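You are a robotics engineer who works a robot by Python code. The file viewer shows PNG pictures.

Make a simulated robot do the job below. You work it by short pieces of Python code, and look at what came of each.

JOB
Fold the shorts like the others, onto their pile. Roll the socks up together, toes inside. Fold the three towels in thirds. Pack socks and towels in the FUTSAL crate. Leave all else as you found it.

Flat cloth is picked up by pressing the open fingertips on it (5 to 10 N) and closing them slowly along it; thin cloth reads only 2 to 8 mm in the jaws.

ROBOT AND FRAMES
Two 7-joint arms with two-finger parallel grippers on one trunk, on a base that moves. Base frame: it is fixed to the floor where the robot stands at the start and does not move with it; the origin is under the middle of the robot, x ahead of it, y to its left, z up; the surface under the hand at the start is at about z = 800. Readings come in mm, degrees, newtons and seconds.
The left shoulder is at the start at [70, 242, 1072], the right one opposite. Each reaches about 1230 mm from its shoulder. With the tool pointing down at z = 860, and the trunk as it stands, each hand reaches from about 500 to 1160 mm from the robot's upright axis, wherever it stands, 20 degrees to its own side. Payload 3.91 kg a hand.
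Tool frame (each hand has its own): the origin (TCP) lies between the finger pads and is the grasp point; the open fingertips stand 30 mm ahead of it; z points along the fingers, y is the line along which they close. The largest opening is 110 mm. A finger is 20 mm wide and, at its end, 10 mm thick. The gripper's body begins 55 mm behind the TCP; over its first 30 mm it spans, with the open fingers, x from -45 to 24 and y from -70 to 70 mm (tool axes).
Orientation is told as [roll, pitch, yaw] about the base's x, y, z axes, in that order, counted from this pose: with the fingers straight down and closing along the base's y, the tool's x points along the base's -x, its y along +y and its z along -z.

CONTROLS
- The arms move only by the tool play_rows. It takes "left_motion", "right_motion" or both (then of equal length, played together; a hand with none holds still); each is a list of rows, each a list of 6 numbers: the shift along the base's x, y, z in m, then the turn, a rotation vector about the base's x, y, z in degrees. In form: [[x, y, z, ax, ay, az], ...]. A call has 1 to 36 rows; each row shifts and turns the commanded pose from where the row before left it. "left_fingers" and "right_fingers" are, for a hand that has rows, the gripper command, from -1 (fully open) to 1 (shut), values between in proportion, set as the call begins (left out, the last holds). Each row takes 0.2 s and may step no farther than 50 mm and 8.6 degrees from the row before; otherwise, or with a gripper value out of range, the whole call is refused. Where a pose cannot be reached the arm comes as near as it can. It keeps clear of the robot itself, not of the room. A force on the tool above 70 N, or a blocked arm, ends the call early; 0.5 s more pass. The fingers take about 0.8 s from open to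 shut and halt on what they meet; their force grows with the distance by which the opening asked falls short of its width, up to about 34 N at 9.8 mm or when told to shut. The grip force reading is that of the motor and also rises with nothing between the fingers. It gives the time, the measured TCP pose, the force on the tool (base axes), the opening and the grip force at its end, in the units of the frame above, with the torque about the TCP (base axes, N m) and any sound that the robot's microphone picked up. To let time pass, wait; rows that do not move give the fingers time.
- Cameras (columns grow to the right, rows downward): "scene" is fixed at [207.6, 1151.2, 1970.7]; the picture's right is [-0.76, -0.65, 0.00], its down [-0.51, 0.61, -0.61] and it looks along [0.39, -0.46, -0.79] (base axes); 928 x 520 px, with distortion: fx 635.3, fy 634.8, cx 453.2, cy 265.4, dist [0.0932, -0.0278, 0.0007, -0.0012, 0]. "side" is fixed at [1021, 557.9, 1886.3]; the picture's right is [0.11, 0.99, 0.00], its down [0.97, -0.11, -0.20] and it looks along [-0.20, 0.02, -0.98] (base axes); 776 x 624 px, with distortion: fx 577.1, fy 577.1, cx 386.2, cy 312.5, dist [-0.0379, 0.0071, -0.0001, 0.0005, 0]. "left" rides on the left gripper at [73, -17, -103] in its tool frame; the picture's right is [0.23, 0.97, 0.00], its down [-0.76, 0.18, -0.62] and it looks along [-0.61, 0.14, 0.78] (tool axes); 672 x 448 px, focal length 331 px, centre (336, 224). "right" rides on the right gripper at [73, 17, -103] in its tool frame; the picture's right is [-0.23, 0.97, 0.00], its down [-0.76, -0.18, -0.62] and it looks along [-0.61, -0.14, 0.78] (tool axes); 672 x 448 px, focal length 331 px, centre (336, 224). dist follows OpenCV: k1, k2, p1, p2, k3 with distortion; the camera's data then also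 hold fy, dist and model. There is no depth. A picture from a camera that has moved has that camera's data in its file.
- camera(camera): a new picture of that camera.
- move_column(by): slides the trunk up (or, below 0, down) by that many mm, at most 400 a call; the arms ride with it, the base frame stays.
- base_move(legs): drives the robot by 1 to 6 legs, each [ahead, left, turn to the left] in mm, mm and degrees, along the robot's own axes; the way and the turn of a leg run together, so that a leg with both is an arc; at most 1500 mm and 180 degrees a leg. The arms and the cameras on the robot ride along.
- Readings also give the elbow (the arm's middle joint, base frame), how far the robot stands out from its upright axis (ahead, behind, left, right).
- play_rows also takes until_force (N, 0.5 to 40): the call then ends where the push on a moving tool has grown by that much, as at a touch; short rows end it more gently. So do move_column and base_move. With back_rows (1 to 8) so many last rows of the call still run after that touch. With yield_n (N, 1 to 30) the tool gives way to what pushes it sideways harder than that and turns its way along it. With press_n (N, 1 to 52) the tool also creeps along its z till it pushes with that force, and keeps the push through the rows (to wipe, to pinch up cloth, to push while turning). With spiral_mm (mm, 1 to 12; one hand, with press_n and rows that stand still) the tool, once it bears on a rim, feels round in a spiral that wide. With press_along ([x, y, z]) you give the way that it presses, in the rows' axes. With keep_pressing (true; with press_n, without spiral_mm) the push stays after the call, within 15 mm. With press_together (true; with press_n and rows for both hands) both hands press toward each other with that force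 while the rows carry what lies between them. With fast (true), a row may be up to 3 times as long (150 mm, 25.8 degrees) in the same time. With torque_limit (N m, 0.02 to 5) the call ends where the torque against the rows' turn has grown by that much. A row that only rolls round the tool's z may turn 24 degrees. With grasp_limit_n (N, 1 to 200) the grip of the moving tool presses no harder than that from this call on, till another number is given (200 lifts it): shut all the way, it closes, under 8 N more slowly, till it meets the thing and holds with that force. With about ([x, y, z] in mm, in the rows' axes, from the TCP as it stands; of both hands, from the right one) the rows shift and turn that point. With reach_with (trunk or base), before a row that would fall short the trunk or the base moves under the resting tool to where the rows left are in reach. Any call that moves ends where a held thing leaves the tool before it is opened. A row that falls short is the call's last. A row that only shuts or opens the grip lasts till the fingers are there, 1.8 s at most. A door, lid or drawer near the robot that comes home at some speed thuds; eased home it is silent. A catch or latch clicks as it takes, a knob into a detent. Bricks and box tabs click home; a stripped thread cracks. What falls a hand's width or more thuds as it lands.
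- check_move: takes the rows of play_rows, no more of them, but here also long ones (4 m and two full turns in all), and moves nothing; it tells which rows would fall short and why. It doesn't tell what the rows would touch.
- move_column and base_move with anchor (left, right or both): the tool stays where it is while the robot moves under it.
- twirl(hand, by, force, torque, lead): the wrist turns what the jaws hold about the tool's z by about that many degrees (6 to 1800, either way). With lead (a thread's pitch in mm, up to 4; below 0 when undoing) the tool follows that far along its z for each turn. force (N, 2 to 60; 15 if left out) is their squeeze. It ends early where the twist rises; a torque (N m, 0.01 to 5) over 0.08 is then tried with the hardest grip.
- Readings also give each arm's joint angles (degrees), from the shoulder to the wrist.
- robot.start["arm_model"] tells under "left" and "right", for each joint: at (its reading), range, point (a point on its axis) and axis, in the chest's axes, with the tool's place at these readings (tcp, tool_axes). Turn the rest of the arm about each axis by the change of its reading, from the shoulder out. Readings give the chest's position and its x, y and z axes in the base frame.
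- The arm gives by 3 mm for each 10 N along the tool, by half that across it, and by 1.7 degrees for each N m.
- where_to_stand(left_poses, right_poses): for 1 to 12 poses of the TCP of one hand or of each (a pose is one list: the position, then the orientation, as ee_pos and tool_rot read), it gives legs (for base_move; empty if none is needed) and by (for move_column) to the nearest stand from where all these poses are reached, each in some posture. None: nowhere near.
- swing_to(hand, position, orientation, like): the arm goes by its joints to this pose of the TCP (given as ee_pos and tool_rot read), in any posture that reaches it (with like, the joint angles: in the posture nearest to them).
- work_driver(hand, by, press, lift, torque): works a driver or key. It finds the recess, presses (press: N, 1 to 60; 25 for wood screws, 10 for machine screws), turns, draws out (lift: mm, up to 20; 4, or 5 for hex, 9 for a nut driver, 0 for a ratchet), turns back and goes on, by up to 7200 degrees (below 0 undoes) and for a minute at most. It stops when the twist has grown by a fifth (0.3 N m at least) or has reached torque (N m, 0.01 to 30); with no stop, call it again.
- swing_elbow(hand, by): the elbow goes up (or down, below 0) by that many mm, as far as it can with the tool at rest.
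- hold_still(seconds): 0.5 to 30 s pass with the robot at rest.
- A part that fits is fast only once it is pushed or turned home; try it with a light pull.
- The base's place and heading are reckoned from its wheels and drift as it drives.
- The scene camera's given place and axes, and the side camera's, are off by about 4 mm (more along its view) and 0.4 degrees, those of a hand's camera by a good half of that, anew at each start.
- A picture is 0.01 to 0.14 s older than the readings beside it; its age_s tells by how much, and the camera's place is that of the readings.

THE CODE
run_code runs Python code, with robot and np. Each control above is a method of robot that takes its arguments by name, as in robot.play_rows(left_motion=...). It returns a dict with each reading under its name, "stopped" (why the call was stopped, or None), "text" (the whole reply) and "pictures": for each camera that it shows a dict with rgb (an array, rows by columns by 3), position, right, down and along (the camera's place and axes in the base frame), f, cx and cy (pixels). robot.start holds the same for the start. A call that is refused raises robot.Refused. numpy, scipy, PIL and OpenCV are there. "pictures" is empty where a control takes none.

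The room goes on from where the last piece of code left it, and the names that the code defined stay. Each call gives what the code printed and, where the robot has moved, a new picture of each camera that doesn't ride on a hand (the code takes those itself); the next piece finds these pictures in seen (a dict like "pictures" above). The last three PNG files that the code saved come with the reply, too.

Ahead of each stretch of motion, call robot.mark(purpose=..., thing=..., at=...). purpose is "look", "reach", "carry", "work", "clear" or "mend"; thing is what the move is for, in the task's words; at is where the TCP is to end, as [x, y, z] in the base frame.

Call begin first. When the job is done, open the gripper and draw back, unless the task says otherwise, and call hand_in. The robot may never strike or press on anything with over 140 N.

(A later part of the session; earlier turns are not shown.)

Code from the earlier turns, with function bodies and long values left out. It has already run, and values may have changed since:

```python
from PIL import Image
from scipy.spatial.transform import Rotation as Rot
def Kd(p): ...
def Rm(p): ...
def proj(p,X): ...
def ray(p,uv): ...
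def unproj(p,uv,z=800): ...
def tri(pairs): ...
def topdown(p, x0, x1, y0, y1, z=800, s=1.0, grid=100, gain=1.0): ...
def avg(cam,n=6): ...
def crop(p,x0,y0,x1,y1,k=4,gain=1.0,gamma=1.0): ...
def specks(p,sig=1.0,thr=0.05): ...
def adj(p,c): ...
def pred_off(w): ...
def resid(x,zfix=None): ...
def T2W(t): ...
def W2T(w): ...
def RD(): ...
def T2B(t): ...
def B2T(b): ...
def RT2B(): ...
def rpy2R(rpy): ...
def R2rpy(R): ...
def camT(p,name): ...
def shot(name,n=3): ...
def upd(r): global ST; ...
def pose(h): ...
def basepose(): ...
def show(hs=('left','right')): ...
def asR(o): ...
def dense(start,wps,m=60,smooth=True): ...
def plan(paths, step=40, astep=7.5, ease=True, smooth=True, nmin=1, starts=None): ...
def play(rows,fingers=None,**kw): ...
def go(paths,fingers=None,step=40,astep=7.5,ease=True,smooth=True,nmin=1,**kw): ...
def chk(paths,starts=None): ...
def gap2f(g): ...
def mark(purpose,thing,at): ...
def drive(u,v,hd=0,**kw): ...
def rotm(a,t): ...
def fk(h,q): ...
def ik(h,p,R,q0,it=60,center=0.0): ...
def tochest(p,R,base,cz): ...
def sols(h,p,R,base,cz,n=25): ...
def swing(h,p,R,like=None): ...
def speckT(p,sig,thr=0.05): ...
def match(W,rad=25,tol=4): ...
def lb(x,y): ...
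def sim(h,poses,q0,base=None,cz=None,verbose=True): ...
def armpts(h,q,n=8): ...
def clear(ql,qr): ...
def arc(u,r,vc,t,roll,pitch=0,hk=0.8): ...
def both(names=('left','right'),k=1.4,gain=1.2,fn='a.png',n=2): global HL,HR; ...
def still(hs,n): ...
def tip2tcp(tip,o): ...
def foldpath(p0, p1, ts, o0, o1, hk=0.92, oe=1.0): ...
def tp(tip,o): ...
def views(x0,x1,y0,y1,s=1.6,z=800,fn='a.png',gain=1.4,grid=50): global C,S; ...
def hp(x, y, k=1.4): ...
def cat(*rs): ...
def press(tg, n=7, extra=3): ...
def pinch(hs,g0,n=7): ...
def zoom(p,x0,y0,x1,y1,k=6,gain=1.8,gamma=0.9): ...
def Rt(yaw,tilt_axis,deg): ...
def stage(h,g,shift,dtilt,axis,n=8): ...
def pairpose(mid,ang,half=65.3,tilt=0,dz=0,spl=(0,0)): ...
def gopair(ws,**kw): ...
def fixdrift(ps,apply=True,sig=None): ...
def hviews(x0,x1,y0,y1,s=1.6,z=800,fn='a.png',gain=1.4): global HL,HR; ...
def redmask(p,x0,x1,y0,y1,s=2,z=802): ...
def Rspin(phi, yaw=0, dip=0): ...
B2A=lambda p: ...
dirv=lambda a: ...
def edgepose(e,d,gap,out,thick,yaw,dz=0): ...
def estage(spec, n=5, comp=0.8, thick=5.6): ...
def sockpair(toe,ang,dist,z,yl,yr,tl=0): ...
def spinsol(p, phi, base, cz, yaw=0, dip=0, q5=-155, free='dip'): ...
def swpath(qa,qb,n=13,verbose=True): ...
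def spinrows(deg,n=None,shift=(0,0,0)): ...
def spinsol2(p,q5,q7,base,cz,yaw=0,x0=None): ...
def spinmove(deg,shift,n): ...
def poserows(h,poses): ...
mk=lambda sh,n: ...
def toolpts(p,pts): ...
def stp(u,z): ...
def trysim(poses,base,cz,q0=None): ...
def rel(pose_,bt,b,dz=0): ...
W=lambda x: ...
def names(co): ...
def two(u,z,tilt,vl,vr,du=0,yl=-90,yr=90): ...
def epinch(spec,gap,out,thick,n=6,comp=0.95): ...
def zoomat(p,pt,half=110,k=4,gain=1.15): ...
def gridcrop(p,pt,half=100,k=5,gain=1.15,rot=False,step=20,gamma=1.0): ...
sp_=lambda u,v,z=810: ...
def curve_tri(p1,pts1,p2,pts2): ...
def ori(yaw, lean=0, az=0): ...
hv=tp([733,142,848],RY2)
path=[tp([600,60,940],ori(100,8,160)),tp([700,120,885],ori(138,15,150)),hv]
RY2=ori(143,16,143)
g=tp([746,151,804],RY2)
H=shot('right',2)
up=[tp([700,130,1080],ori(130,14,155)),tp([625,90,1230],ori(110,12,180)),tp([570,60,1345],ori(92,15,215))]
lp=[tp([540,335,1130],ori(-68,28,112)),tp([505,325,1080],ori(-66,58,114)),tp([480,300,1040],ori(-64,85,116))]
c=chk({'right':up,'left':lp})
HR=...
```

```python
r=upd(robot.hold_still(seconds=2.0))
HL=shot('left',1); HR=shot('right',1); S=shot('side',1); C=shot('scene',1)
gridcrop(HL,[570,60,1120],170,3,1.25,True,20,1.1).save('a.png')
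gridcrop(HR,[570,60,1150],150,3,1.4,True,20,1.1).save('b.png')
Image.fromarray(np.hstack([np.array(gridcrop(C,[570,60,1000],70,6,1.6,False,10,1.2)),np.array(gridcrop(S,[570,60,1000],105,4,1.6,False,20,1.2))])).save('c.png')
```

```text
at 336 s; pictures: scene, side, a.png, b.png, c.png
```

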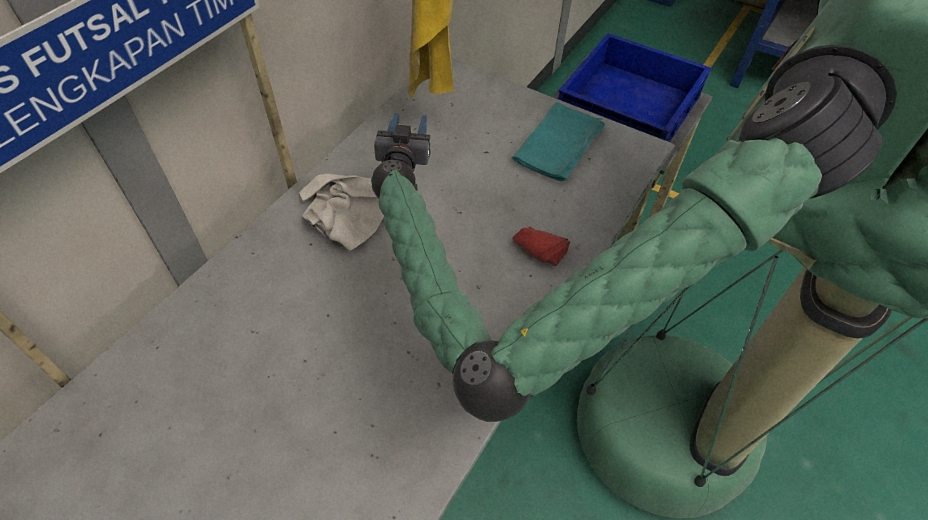

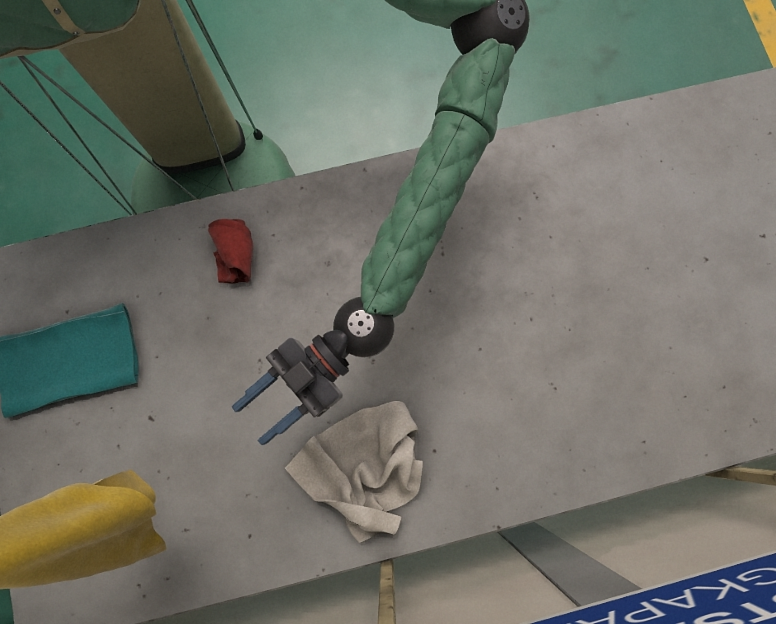

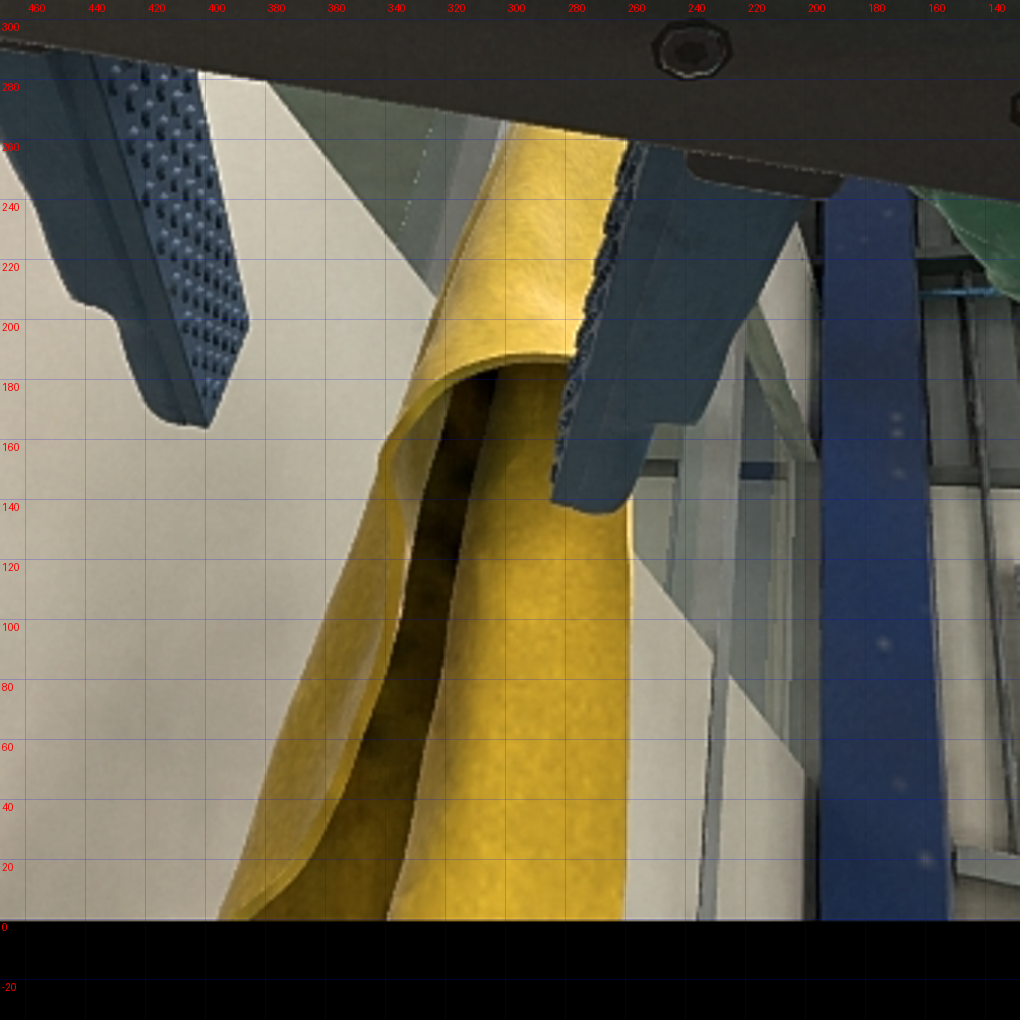

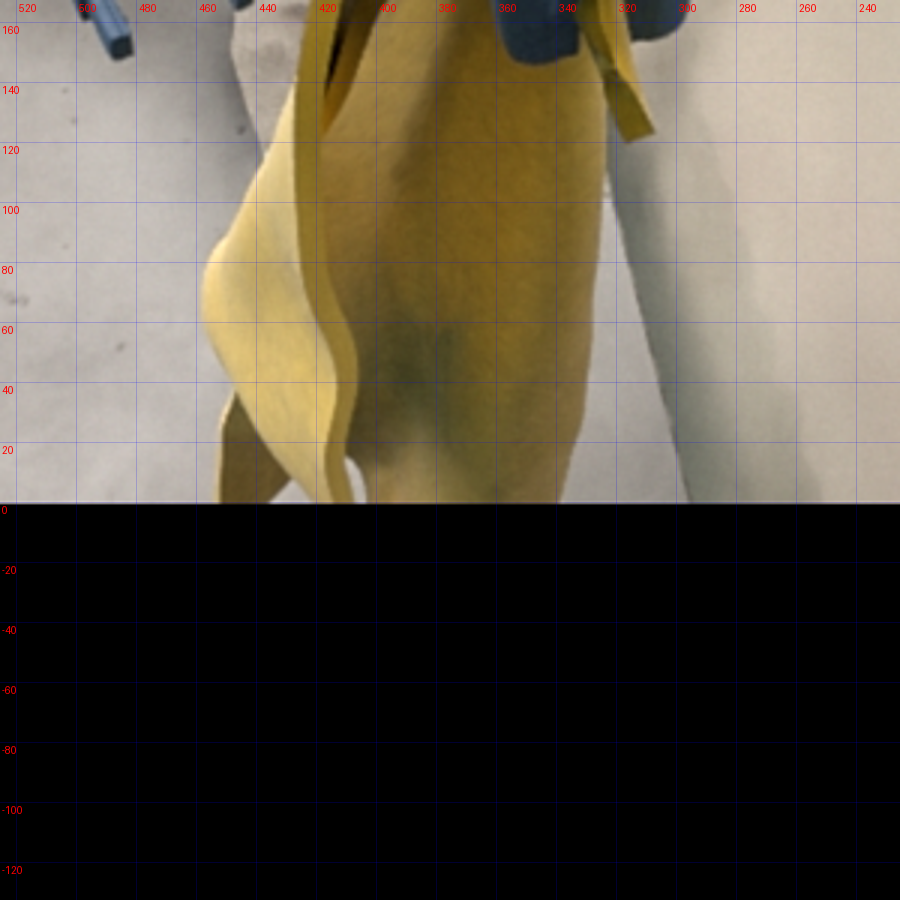

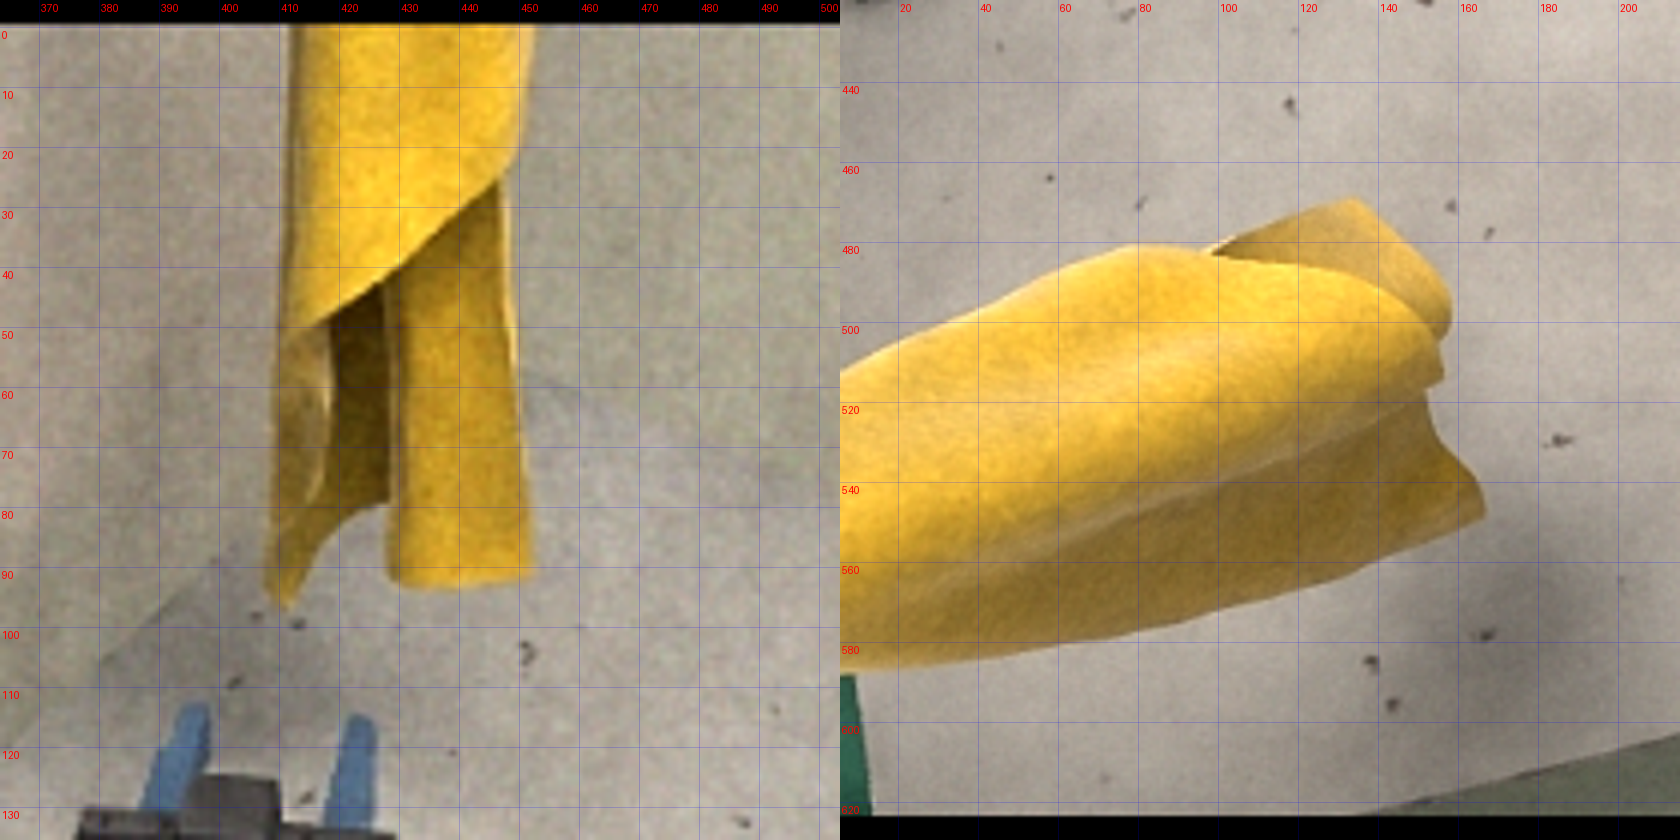

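```python
HL=shot('left',1); HR=shot('right',1); S=shot('side',1); C=shot('scene',1)
print(HL['position'],HR['position'])
p,R=pose('right'); tipR=p+R[:,2]*30; print(tipR)
for px in [(424,140),(424,100),(415,60),(410,40),(413,15),(411,0),(458,70),(440,25),(421,0)]:
    print(px,[unproj(HR,np.array([px],float),z)[0][:2].round() for z in (1300,1250,1200,1150,1100)])
for px in [(258,122),(258,140),(285,187),(320,177),(341,152)]:
    v=ray(HL,px)[0]; print('L',px,[(HL['position']+v*(vv-HL['position'][1])/v[1]).round() for vv in (120,80,40,0)])
for px in [(450,20),(446,25),(412,51)]:
    v=ray(C,px)[0]; print('C',px,[(C['position']+v*(vv-C['position'][1])/v[1]).round() for vv in (120,80,40,0)])
gridcrop(HL,[540,60,1130],75,7,1.25,True,10,1.1).save('a.png')
Image.fromarray(np.clip(HR['rgb']*1.4,0,255).astype(np.uint8)).crop((300,0,520,260)).resize((880,1040),Image.BICUBIC).rotate(180).save('b.png')
```

```text
[401.68882885 415.25435159 981.4       ] [ 527.17690566  -31.14120459 1460.4       ]
[ 568.51217668   59.76598052 1346.51457953]
(424, 140) [array([531.,  80.]), array([532., 114.]), array([533., 149.]), array([534., 184.]), array([535., 218.])]
(424, 100) [array([530.,  56.]), array([531.,  83.]), array([532., 111.]), array([533., 138.]), array([534., 165.])]
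(415, 60) [array([534.,  36.]), array([536.,  57.]), array([538.,  78.]), array([540.,  99.]), array([542., 120.])]
(410, 40) [array([536.,  27.]), array([538.,  45.]), array([541.,  63.]), array([543.,  81.]), array([546., 100.])]
(413, 15) [array([534.,  17.]), array([536.,  32.]), array([538.,  48.]), array([540.,  63.]), array([542.,  78.])]
(411, 0) [array([534.,  12.]), array([537.,  25.]), array([539.,  39.]), array([541.,  52.]), array([544.,  65.])]
(458, 70) [array([515.,  43.]), array([511.,  66.]), array([507.,  89.]), array([503., 113.]), array([499., 136.])]
(440, 25) [array([523.,  23.]), array([522.,  40.]), array([520.,  57.]), array([519.,  73.]), array([518.,  90.])]
(421, 0) [array([531.,  12.]), array([532.,  26.]), array([533.,  40.]), array([534.,  53.]), array([535.,  67.])]
L (258, 122) [array([ 498.,  120., 1085.]), array([ 511.,   80., 1099.]), array([ 524.,   40., 1113.]), array([ 537.,    0., 1127.])]
L (258, 140) [array([ 500.,  120., 1102.]), array([ 513.,   80., 1119.]), array([ 526.,   40., 1135.]), array([ 540.,   -0., 1151.])]
L (285, 187) [array([ 535.,  120., 1154.]), array([ 554.,   80., 1178.]), array([ 572.,   40., 1201.]), array([ 590.,    0., 1225.])]
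L (320, 177) [array([ 576.,  120., 1143.]), array([ 599.,   80., 1165.]), array([ 623.,   40., 1186.]), array([ 646.,    0., 1208.])]
L (341, 152) [array([ 595.,  120., 1112.]), array([ 621.,   80., 1129.]), array([ 647.,   40., 1147.]), array([ 673.,    0., 1165.])]
C (450, 20) [array([ 487.,  120., 1181.]), array([ 512.,   80., 1151.]), array([ 538.,   40., 1122.]), array([ 564.,    0., 1092.])]
C (446, 25) [array([ 497.,  120., 1165.]), array([ 523.,   80., 1135.]), array([ 549.,   40., 1105.]), array([ 575.,    0., 1075.])]
C (412, 51) [array([ 593.,  120., 1065.]), array([ 623.,   80., 1031.]), array([652.,  40., 997.]), array([682.,   0., 963.])]
at 339 s; pictures: a.png, b.png
```

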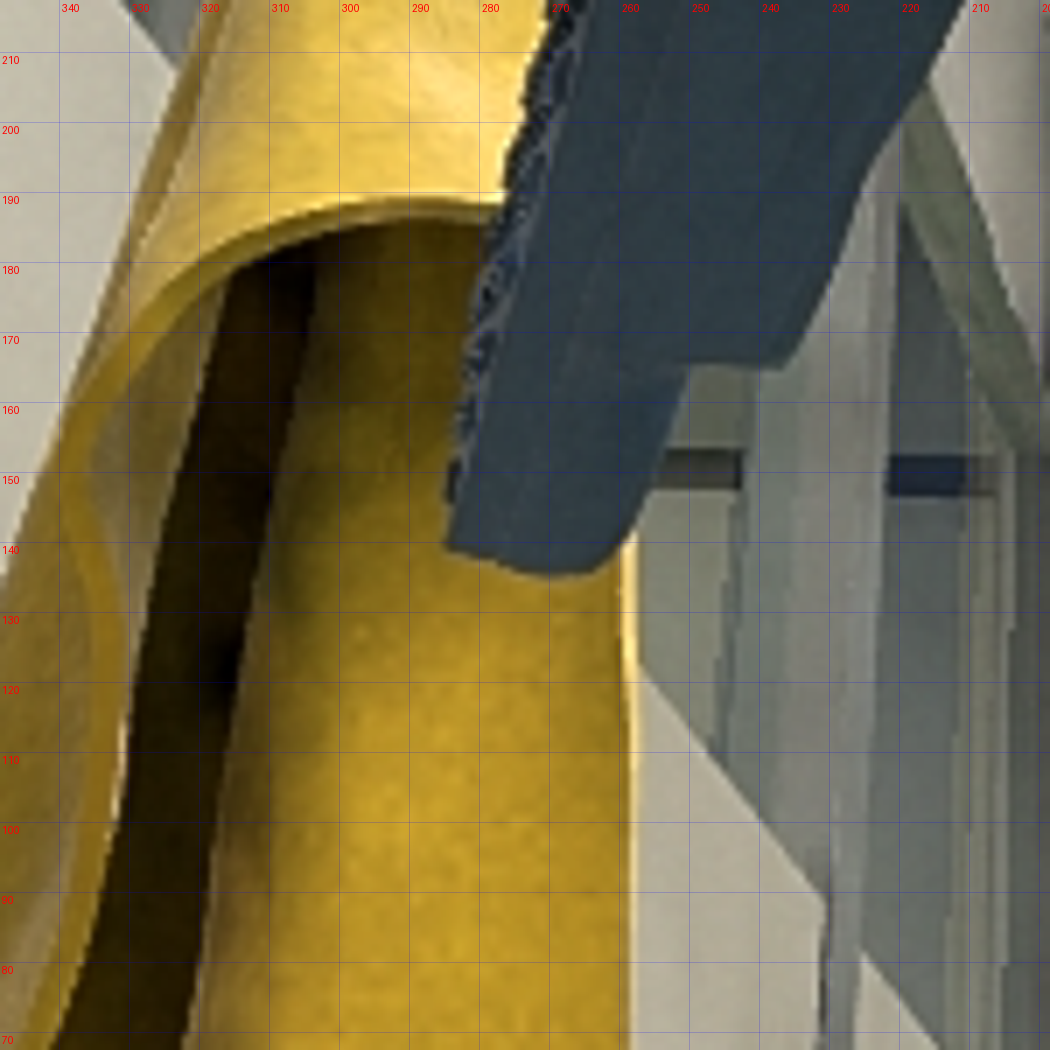

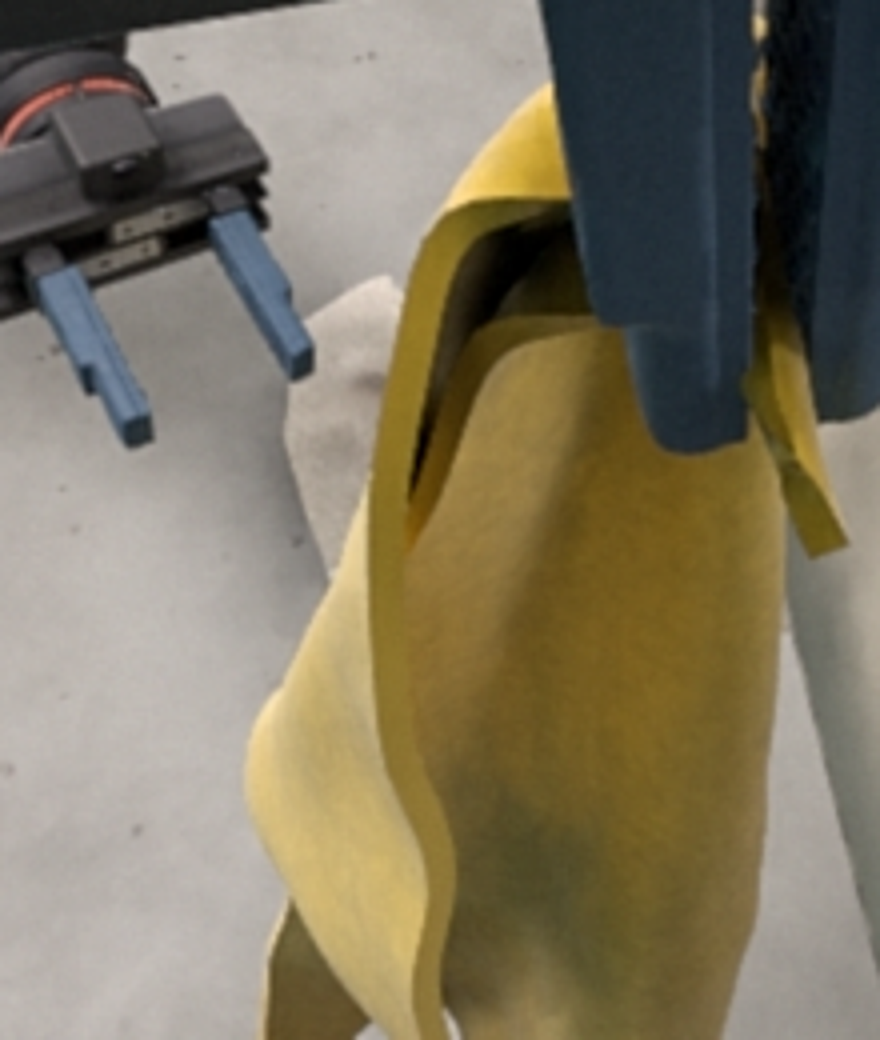

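```python
ax=np.array([565,85.]); off=tipR[:2]-ax
rp=[];lp=[]
for t in (0.25,0.5,0.75,1):
    a=np.radians(-125*t); o=np.array([[np.cos(a),-np.sin(a)],[np.sin(a),np.cos(a)]])@off
    rp.append(tp([ax[0]+o[0],ax[1]+o[1],1346],ori(92.5-125*t,15-7*t,215-10*t)))
    yaw=-64+50*t
    lp.append(tp(np.array([480,300,1040])*(1-t)+np.array([395,150,1080])*t+[-25*np.sin(np.pi*t),0,0],ori(yaw,85,yaw+180)))
c=chk({'right':rp,'left':lp})
if c['text'].startswith('every'):
    mark('reach','yellow towel',[505,125,1125])
    r=go({'right':rp,'left':lp},{'left':gap2f(44)},step=30,astep=5.5); show(['left','right'])
    r=upd(robot.hold_still(seconds=1.5))
    HL=shot('left',1); HR=shot('right',1); S=shot('side',1); C=shot('scene',1)
    gridcrop(HL,[535,120,1130],130,4,1.25,True,20,1.1).save('a.png')
    gridcrop(HR,[560,90,1250],130,4,1.4,True,20,1.1).save('b.png')
    Image.fromarray(np.hstack([np.array(gridcrop(C,[545,110,1080],70,6,1.6,False,10,1.2)),np.array(gridcrop(S,[545,110,1080],105,4,1.6,False,20,1.2))])).save('c.png')
```

```text
every row is in reach
t 344.9 stopped None base [-3.256e+02  1.281e+02 -2.000e-01] chest z 1384.3
left [ 366.3  157.9 1081.4] [  2.7 -85.  -17. ] F [ 0.  -0.4 -0.1] gap 44.0 grip 0.1 q [47, 40, -79, 126, 150, 68, -96] elb [  68.  693. 1092.]
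right [ 539.1   94.9 1374. ] [  6.6  -4.3 -33. ] F [-0.3  0.  -0.8] gap 4.4 grip 34.1 q [92, 26, -73, 88, 86, -102, 93] elb [ 244. -318. 1416.]
at 347 s; pictures: scene, side, a.png, b.png, c.png
```

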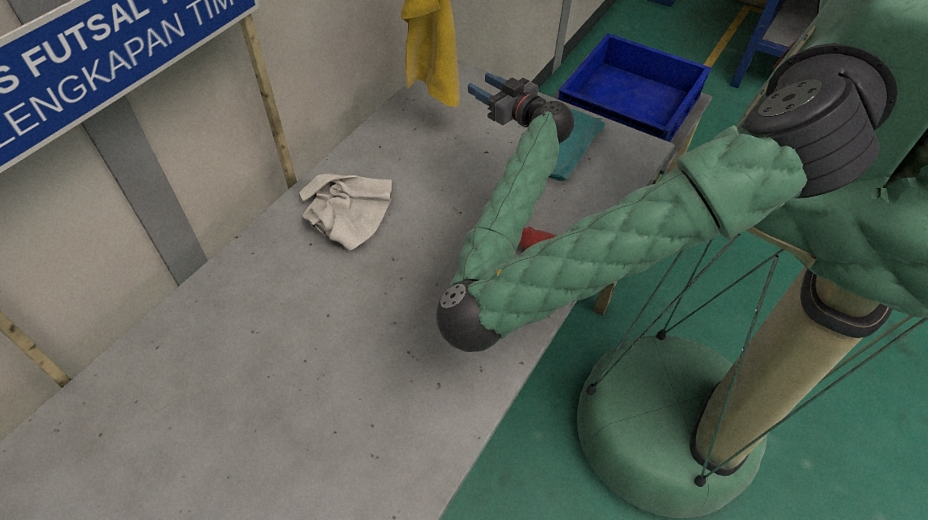

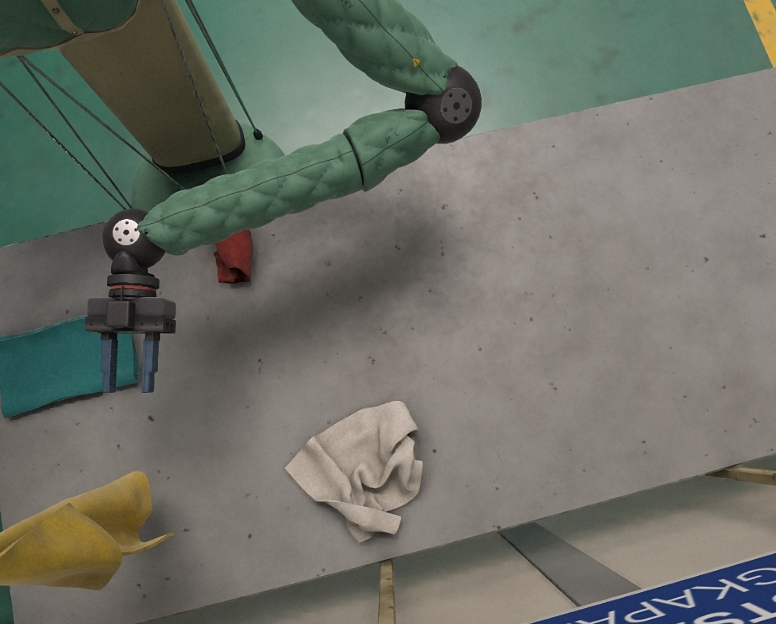

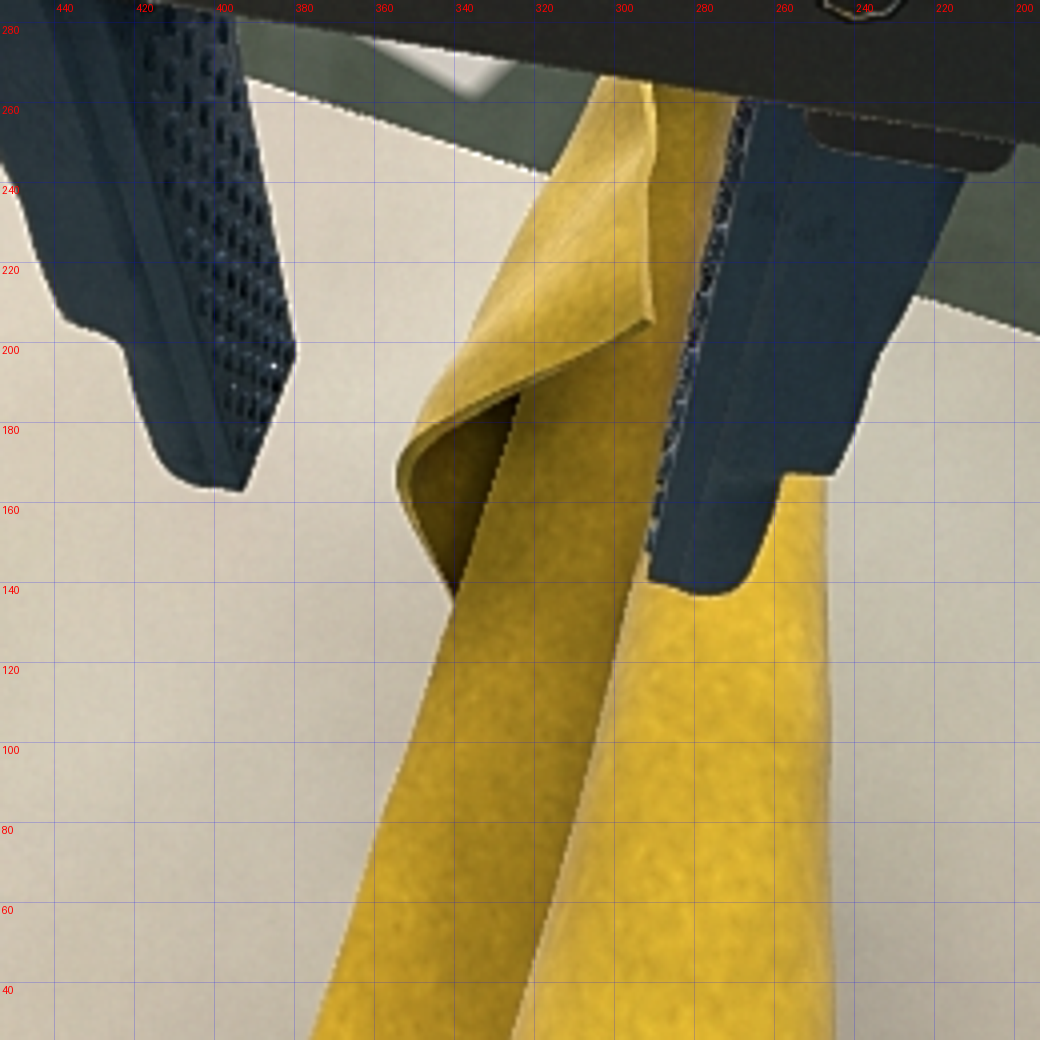

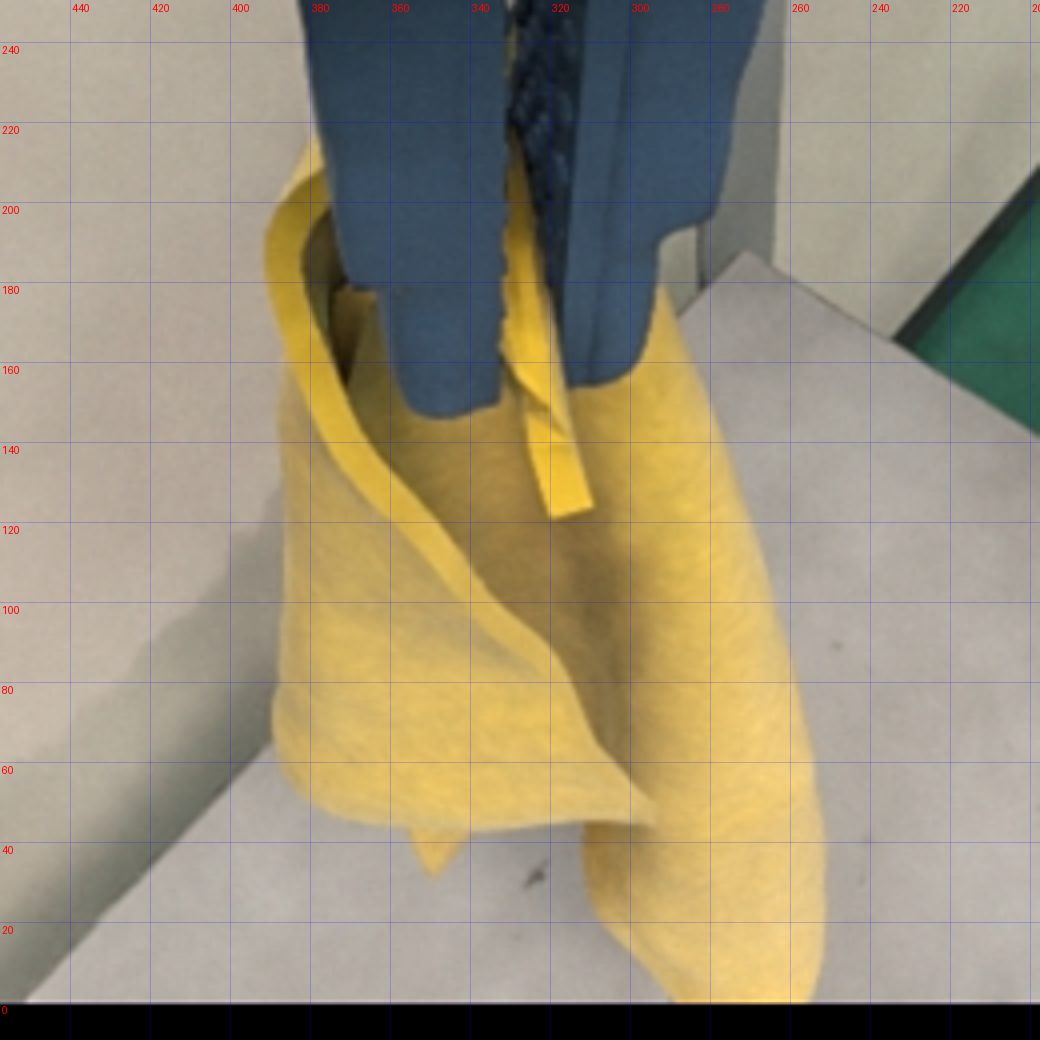

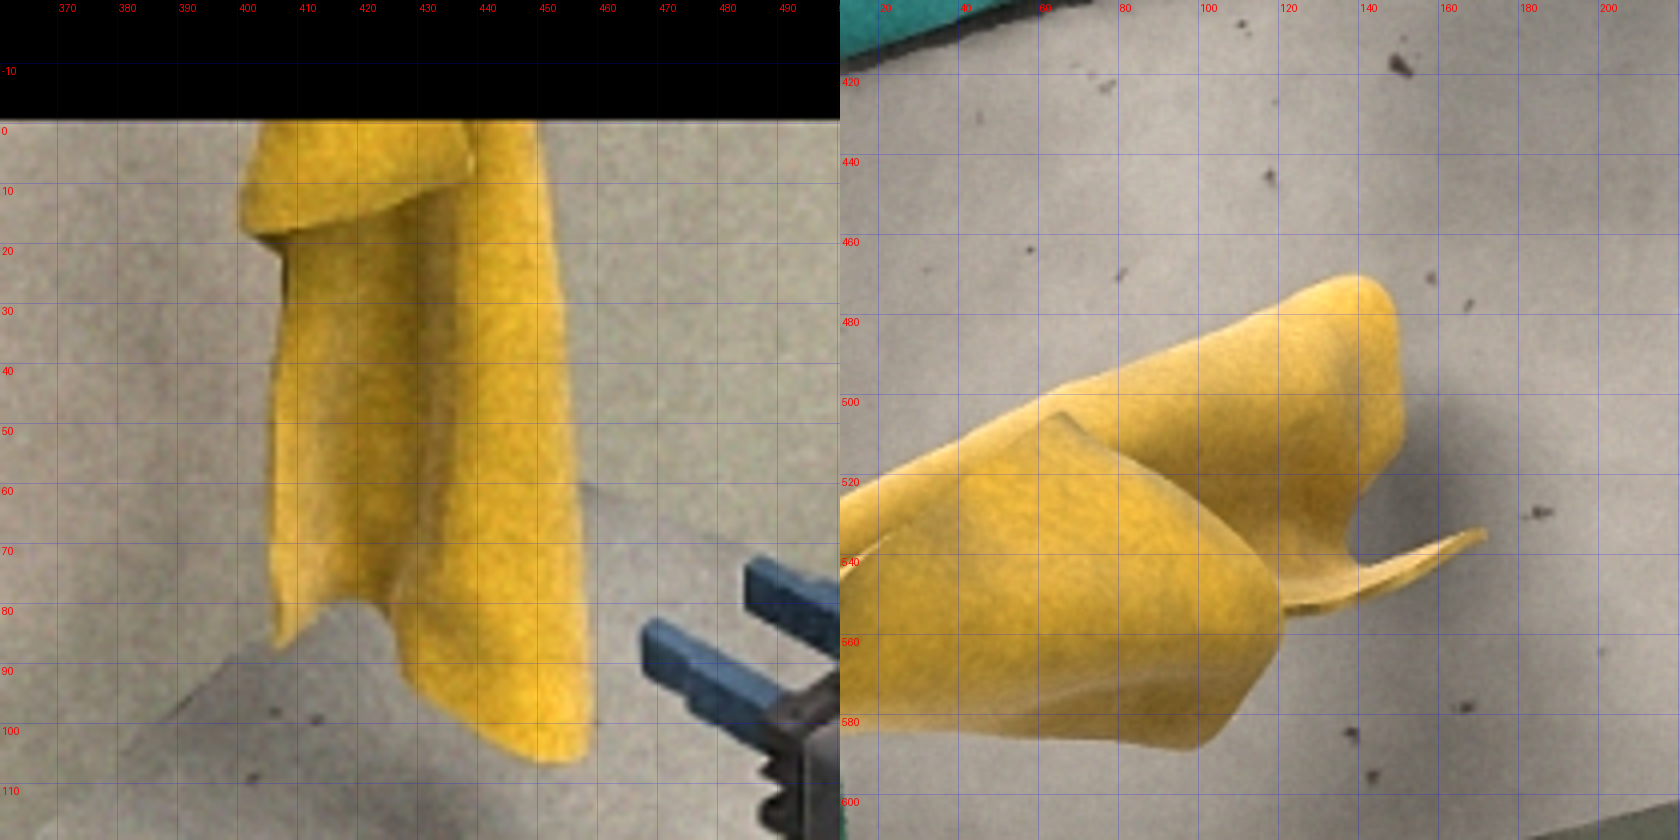

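```python
X,res=tri([(HL,(290,205)),(HR,(294,45)),(C,(439,9)),(S,(66,504))]); print(X.round(1),np.round(res,1))
X,res=tri([(HL,(290,205)),(HR,(294,45))]); print(X.round(1),np.round(res,1))
print('long edge'); curve_tri(HL,[(305,198),(320,191),(335,183),(349,175)],C,[(439,9),(425,13),(412,17),(401,18)])
print('long edge2'); curve_tri(HL,[(305,198),(320,191),(335,183),(349,175)],S,[(66,504),(80,514),(100,529),(113,541),(121,555)])
print('short edge'); curve_tri(HR,[(302,57),(311,70),(320,87),(335,100),(352,118)],HL,[(290,205),(291.5,220),(292,240),(290,250),(291,264)])
print('short edge S'); curve_tri(HR,[(302,57),(311,70),(320,87),(335,100),(352,118)],S,[(66,504),(50,513),(35,522),(20,535),(0,552)])
print('scroll'); curve_tri(HL,[(247,140),(246,100)],HR,[(290,170),(270,120),(257,80),(251,40)])
HL=shot('left',1); HR=shot('right',1)
Image.fromarray(np.hstack([np.array(gridcrop(HL,X,60,7,1.25,True,10,1.1)),np.array(gridcrop(HR,X+[0,0,30],60,7,1.4,True,10,1.1))])).save('a.png')
```

```text
[ 525.   100.4 1183.4] [1.7 2.  2.8 0.3]
[ 522.9   99.8 1182.7] [0.6 0.6]
long edge
   (305, 198) [ 538.3  109.  1179.3] [0.1 0.1]
   (320, 191) [ 552.6  119.7 1174.4] [0. 0.]
   (335, 183) [ 568.3  130.7 1168.4] [0.1 0.1]
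   (349, 175) [ 586.5  141.1 1163.2] [0.1 0.1]
long edge2
   (305, 198) [ 537.1  109.2 1178.7] [0. 0.]
   (320, 191) [ 551.5  119.9 1173.8] [0.1 0.1]
   (335, 183) [ 567.3  130.8 1167.9] [0.1 0.1]
   (349, 175) [ 586.9  141.1 1163.4] [0. 0.]
short edge
   (302, 57) [ 529.6  100.9 1200.9] [0. 0.]
   (311, 70) [ 537.1  101.  1215.5] [0. 0.]
   (320, 87) [ 549.3   97.  1218.5] [0. 0.]
   (335, 100) [ 545.1  107.  1272.8] [0.5 0.5]
   (352, 118) [ 556.6  106.3 1282.5] [2.2 2.2]
short edge S
   (302, 57) [ 528.5  101.7 1206. ] [0. 0.]
   (311, 70) [ 532.6  104.1 1233.5] [0. 0.]
   (320, 87) [ 537.6  104.4 1258.3] [0.1 0.1]
   (335, 100) [ 542.3  109.1 1280.9] [0. 0.]
   (352, 118) [ 547.7  112.5 1303.7] [0.1 0.1]
scroll
   (247, 140) [ 516.    53.7 1129. ] [0. 0.]
   (246, 100) [ 514.    51.  1095.3] [0. 0.]
at 348 s; pictures: a.png
```

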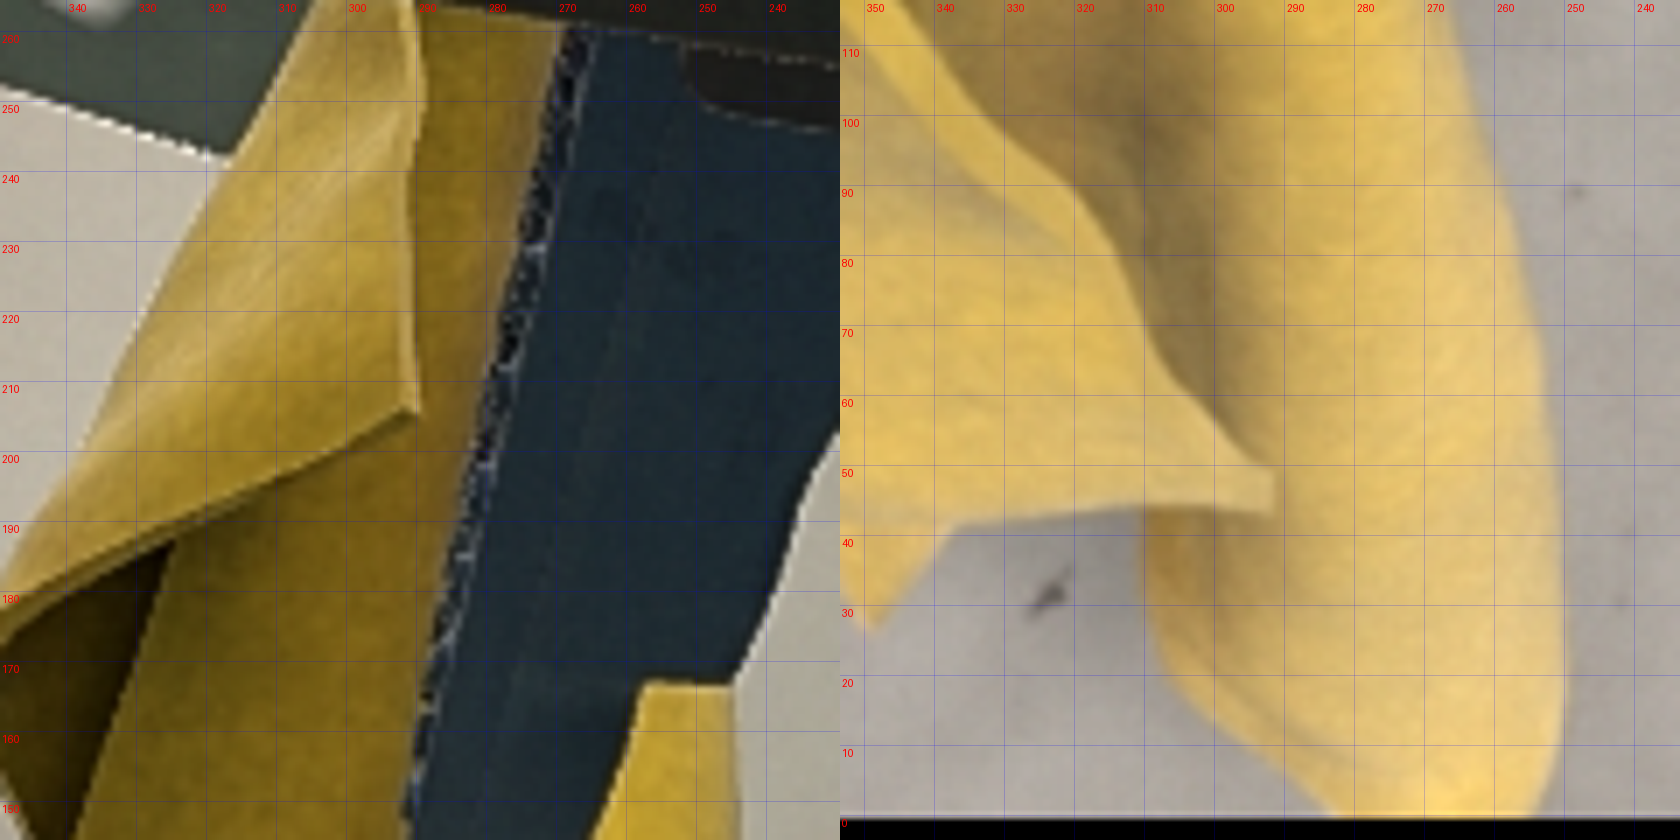

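```python
print(tri([(C,(407,87)),(S,(172,535))]),tri([(C,(457,105)),(S,(141,471))]))
RA1=ori(10,76,190); zA=RA1[:,2]; print(zA)
tipG=np.array([545,113.5,1192.])
pre=tipG-zA*42
path=[tp([440,112,1185],ori(0,80,180)),tp(pre,RA1)]
c=chk({'left':path+[tp(tipG,RA1)]})
if c['text'].startswith('every'):
    mark('reach','yellow towel',tp(tipG,RA1)[0])
    r=go({'left':path},{'left':gap2f(36)},step=35,astep=7); show(['left','right'])
    HL=shot('left',1); HR=shot('right',1)
    Image.fromarray(np.hstack([np.array(gridcrop(HL,X,110,4,1.25,True,20,1.1)),np.array(gridcrop(HR,X+[0,0,30],110,4,1.4,True,20,1.1))])).save('a.png')
```

```text
(array([606.40049484, 131.86536814, 964.33862075]), [np.float64(0.6330281058398307), np.float64(0.6330281058397124)]) (array([496.52528042,  78.51873017, 919.65951549]), [np.float64(5.366044929167228), np.float64(5.366044929167359)])
[ 0.95555475  0.16849008 -0.2419219 ]
every row is in reach
t 350.0 stopped None base [-3.255e+02  1.281e+02 -2.000e-01] chest z 1383.7
left [ 476.7  100.6 1209.4] [  0.9 -75.9   9.2] F [-0.1 -0.5  0.1] gap 36.3 grip 0.0 q [51, 19, -61, 114, 162, 95, -115] elb [ 160.  514. 1068.]
right [ 539.2   92.8 1374. ] [  6.6  -4.3 -33.1] F [-0.5  0.3 -0.9] gap 4.4 grip 34.2 q [92, 26, -73, 88, 86, -102, 94] elb [ 244. -319. 1416.]
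at 350 s; pictures: scene, side, a.png
```

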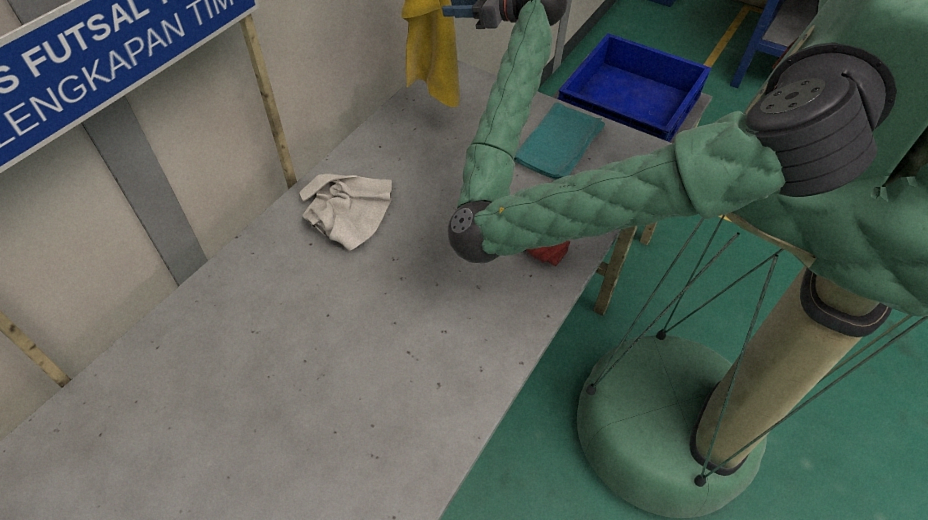

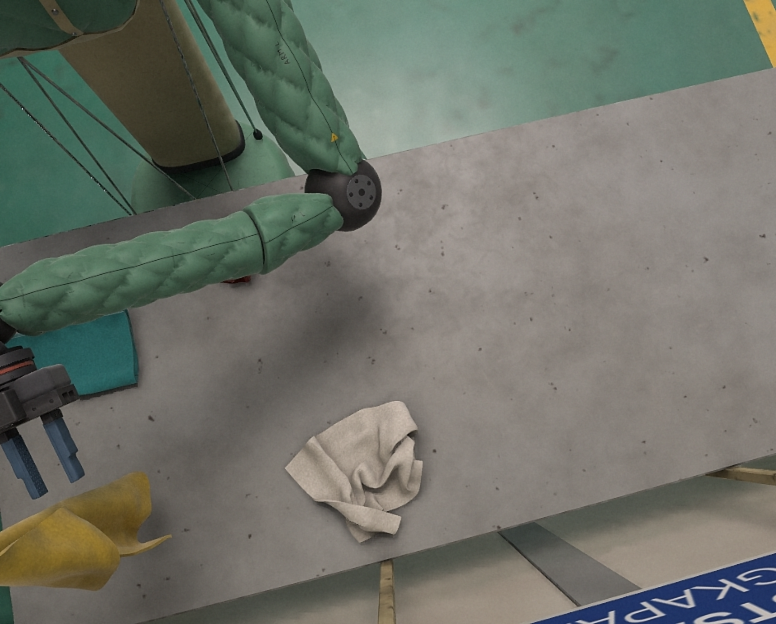

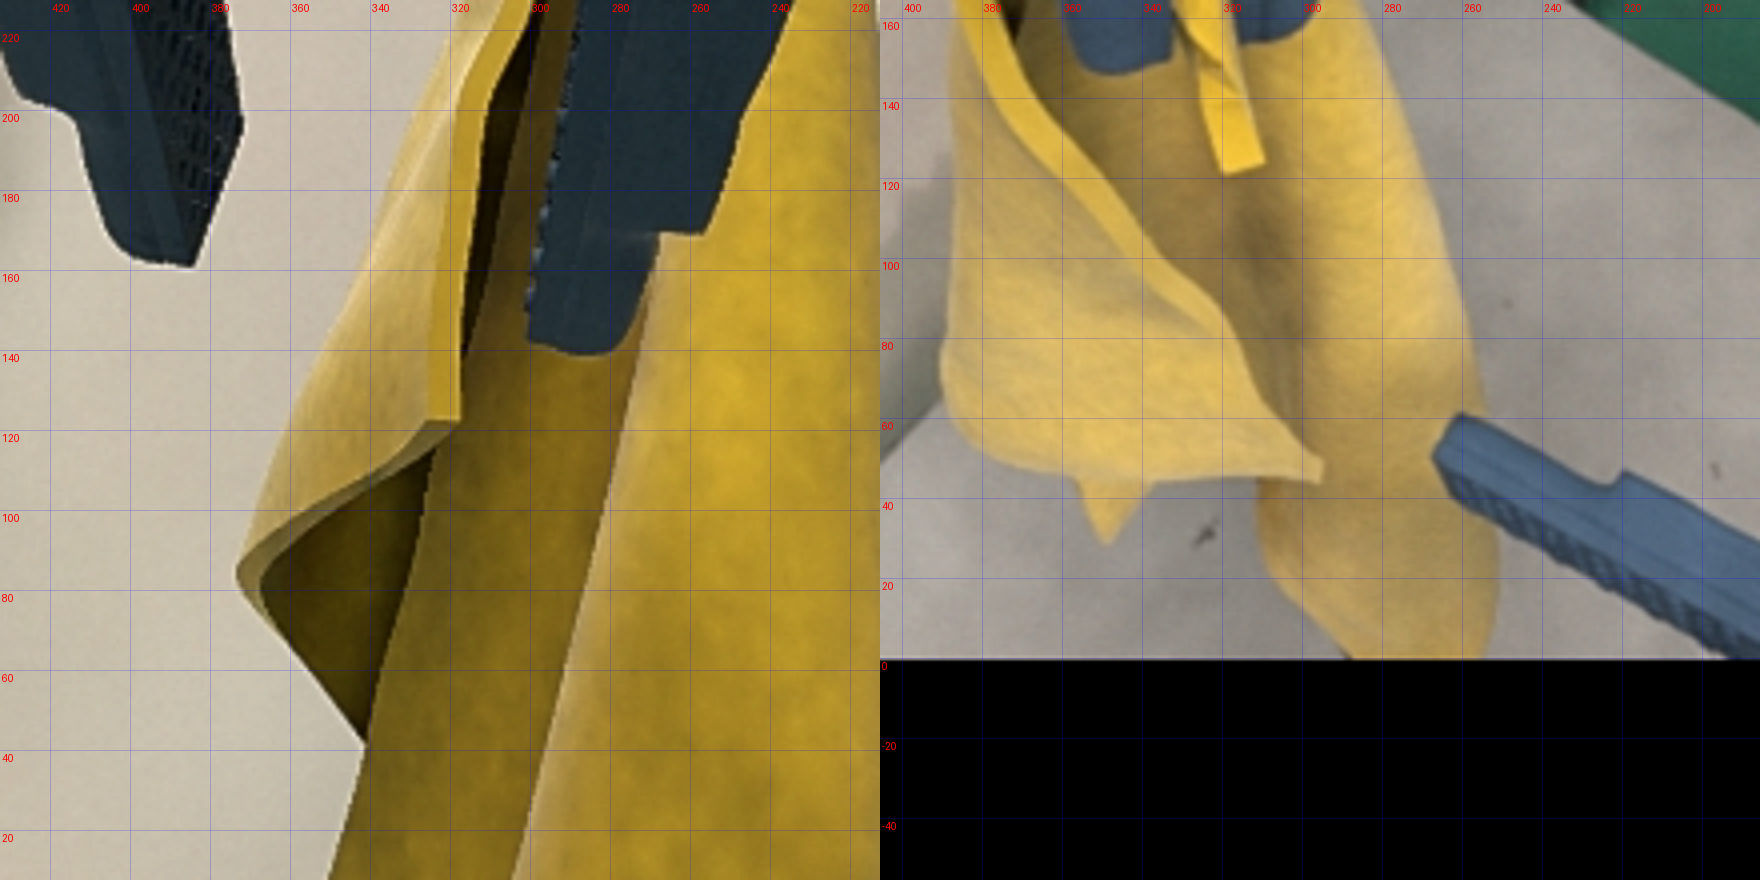

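```python
X,res=tri([(HL,(321.5,122)),(HR,(295,47))]); print(X.round(1),res)
pL,RL=pose('left'); print('corner in tool',(RL.T@(X-pL)).round(1))
tipG=X+np.array([22,12.5,9.]); print(tipG, (RA1.T@(X-tp(tipG,RA1)[0])).round(1))
mark('reach','yellow towel',tp(tipG,RA1)[0])
r=go({'left':[tp(tipG,RA1)]},step=14)
H1=shot('left',1); H2=shot('right',1)
r=play(still(['left'],2),{'left':1}); show(['left','right'])
HL=shot('left',1); HR=shot('right',1)
Image.fromarray(np.vstack([np.hstack([np.array(gridcrop(a_,X,90,3,1.25,True,50,1.1)),np.array(gridcrop(b_,X+[0,0,30],90,3,1.4,True,50,1.1))]) for a_,b_ in ((H1,H2),(HL,HR))])).save('a.png')
```

```text
[ 524.1   99.  1184.8] [np.float64(0.41198668933511295), np.float64(0.411986689335099)]
corner in tool [12.6 -9.9 51. ]
[ 546.06873074  111.52824776 1193.75339463] [14.5 -8.5  9. ]
t 352.5 stopped None base [-3.256e+02  1.281e+02 -2.000e-01] chest z 1384.0
left [ 516.9  106.2 1200.9] [ -0.8 -75.9  10.8] F [-0.2 -0.1  0.3] gap 3.0 grip 34.3 q [44, 14, -51, 109, 157, 87, -123] elb [ 130.  471. 1017.]
right [ 539.    92.7 1374.1] [  6.6  -4.3 -33.1] F [-0.2  0.1 -0.9] gap 4.4 grip 34.7 q [92, 26, -73, 88, 86, -102, 94] elb [ 244. -319. 1416.]
at 353 s; pictures: scene, side, a.png
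```

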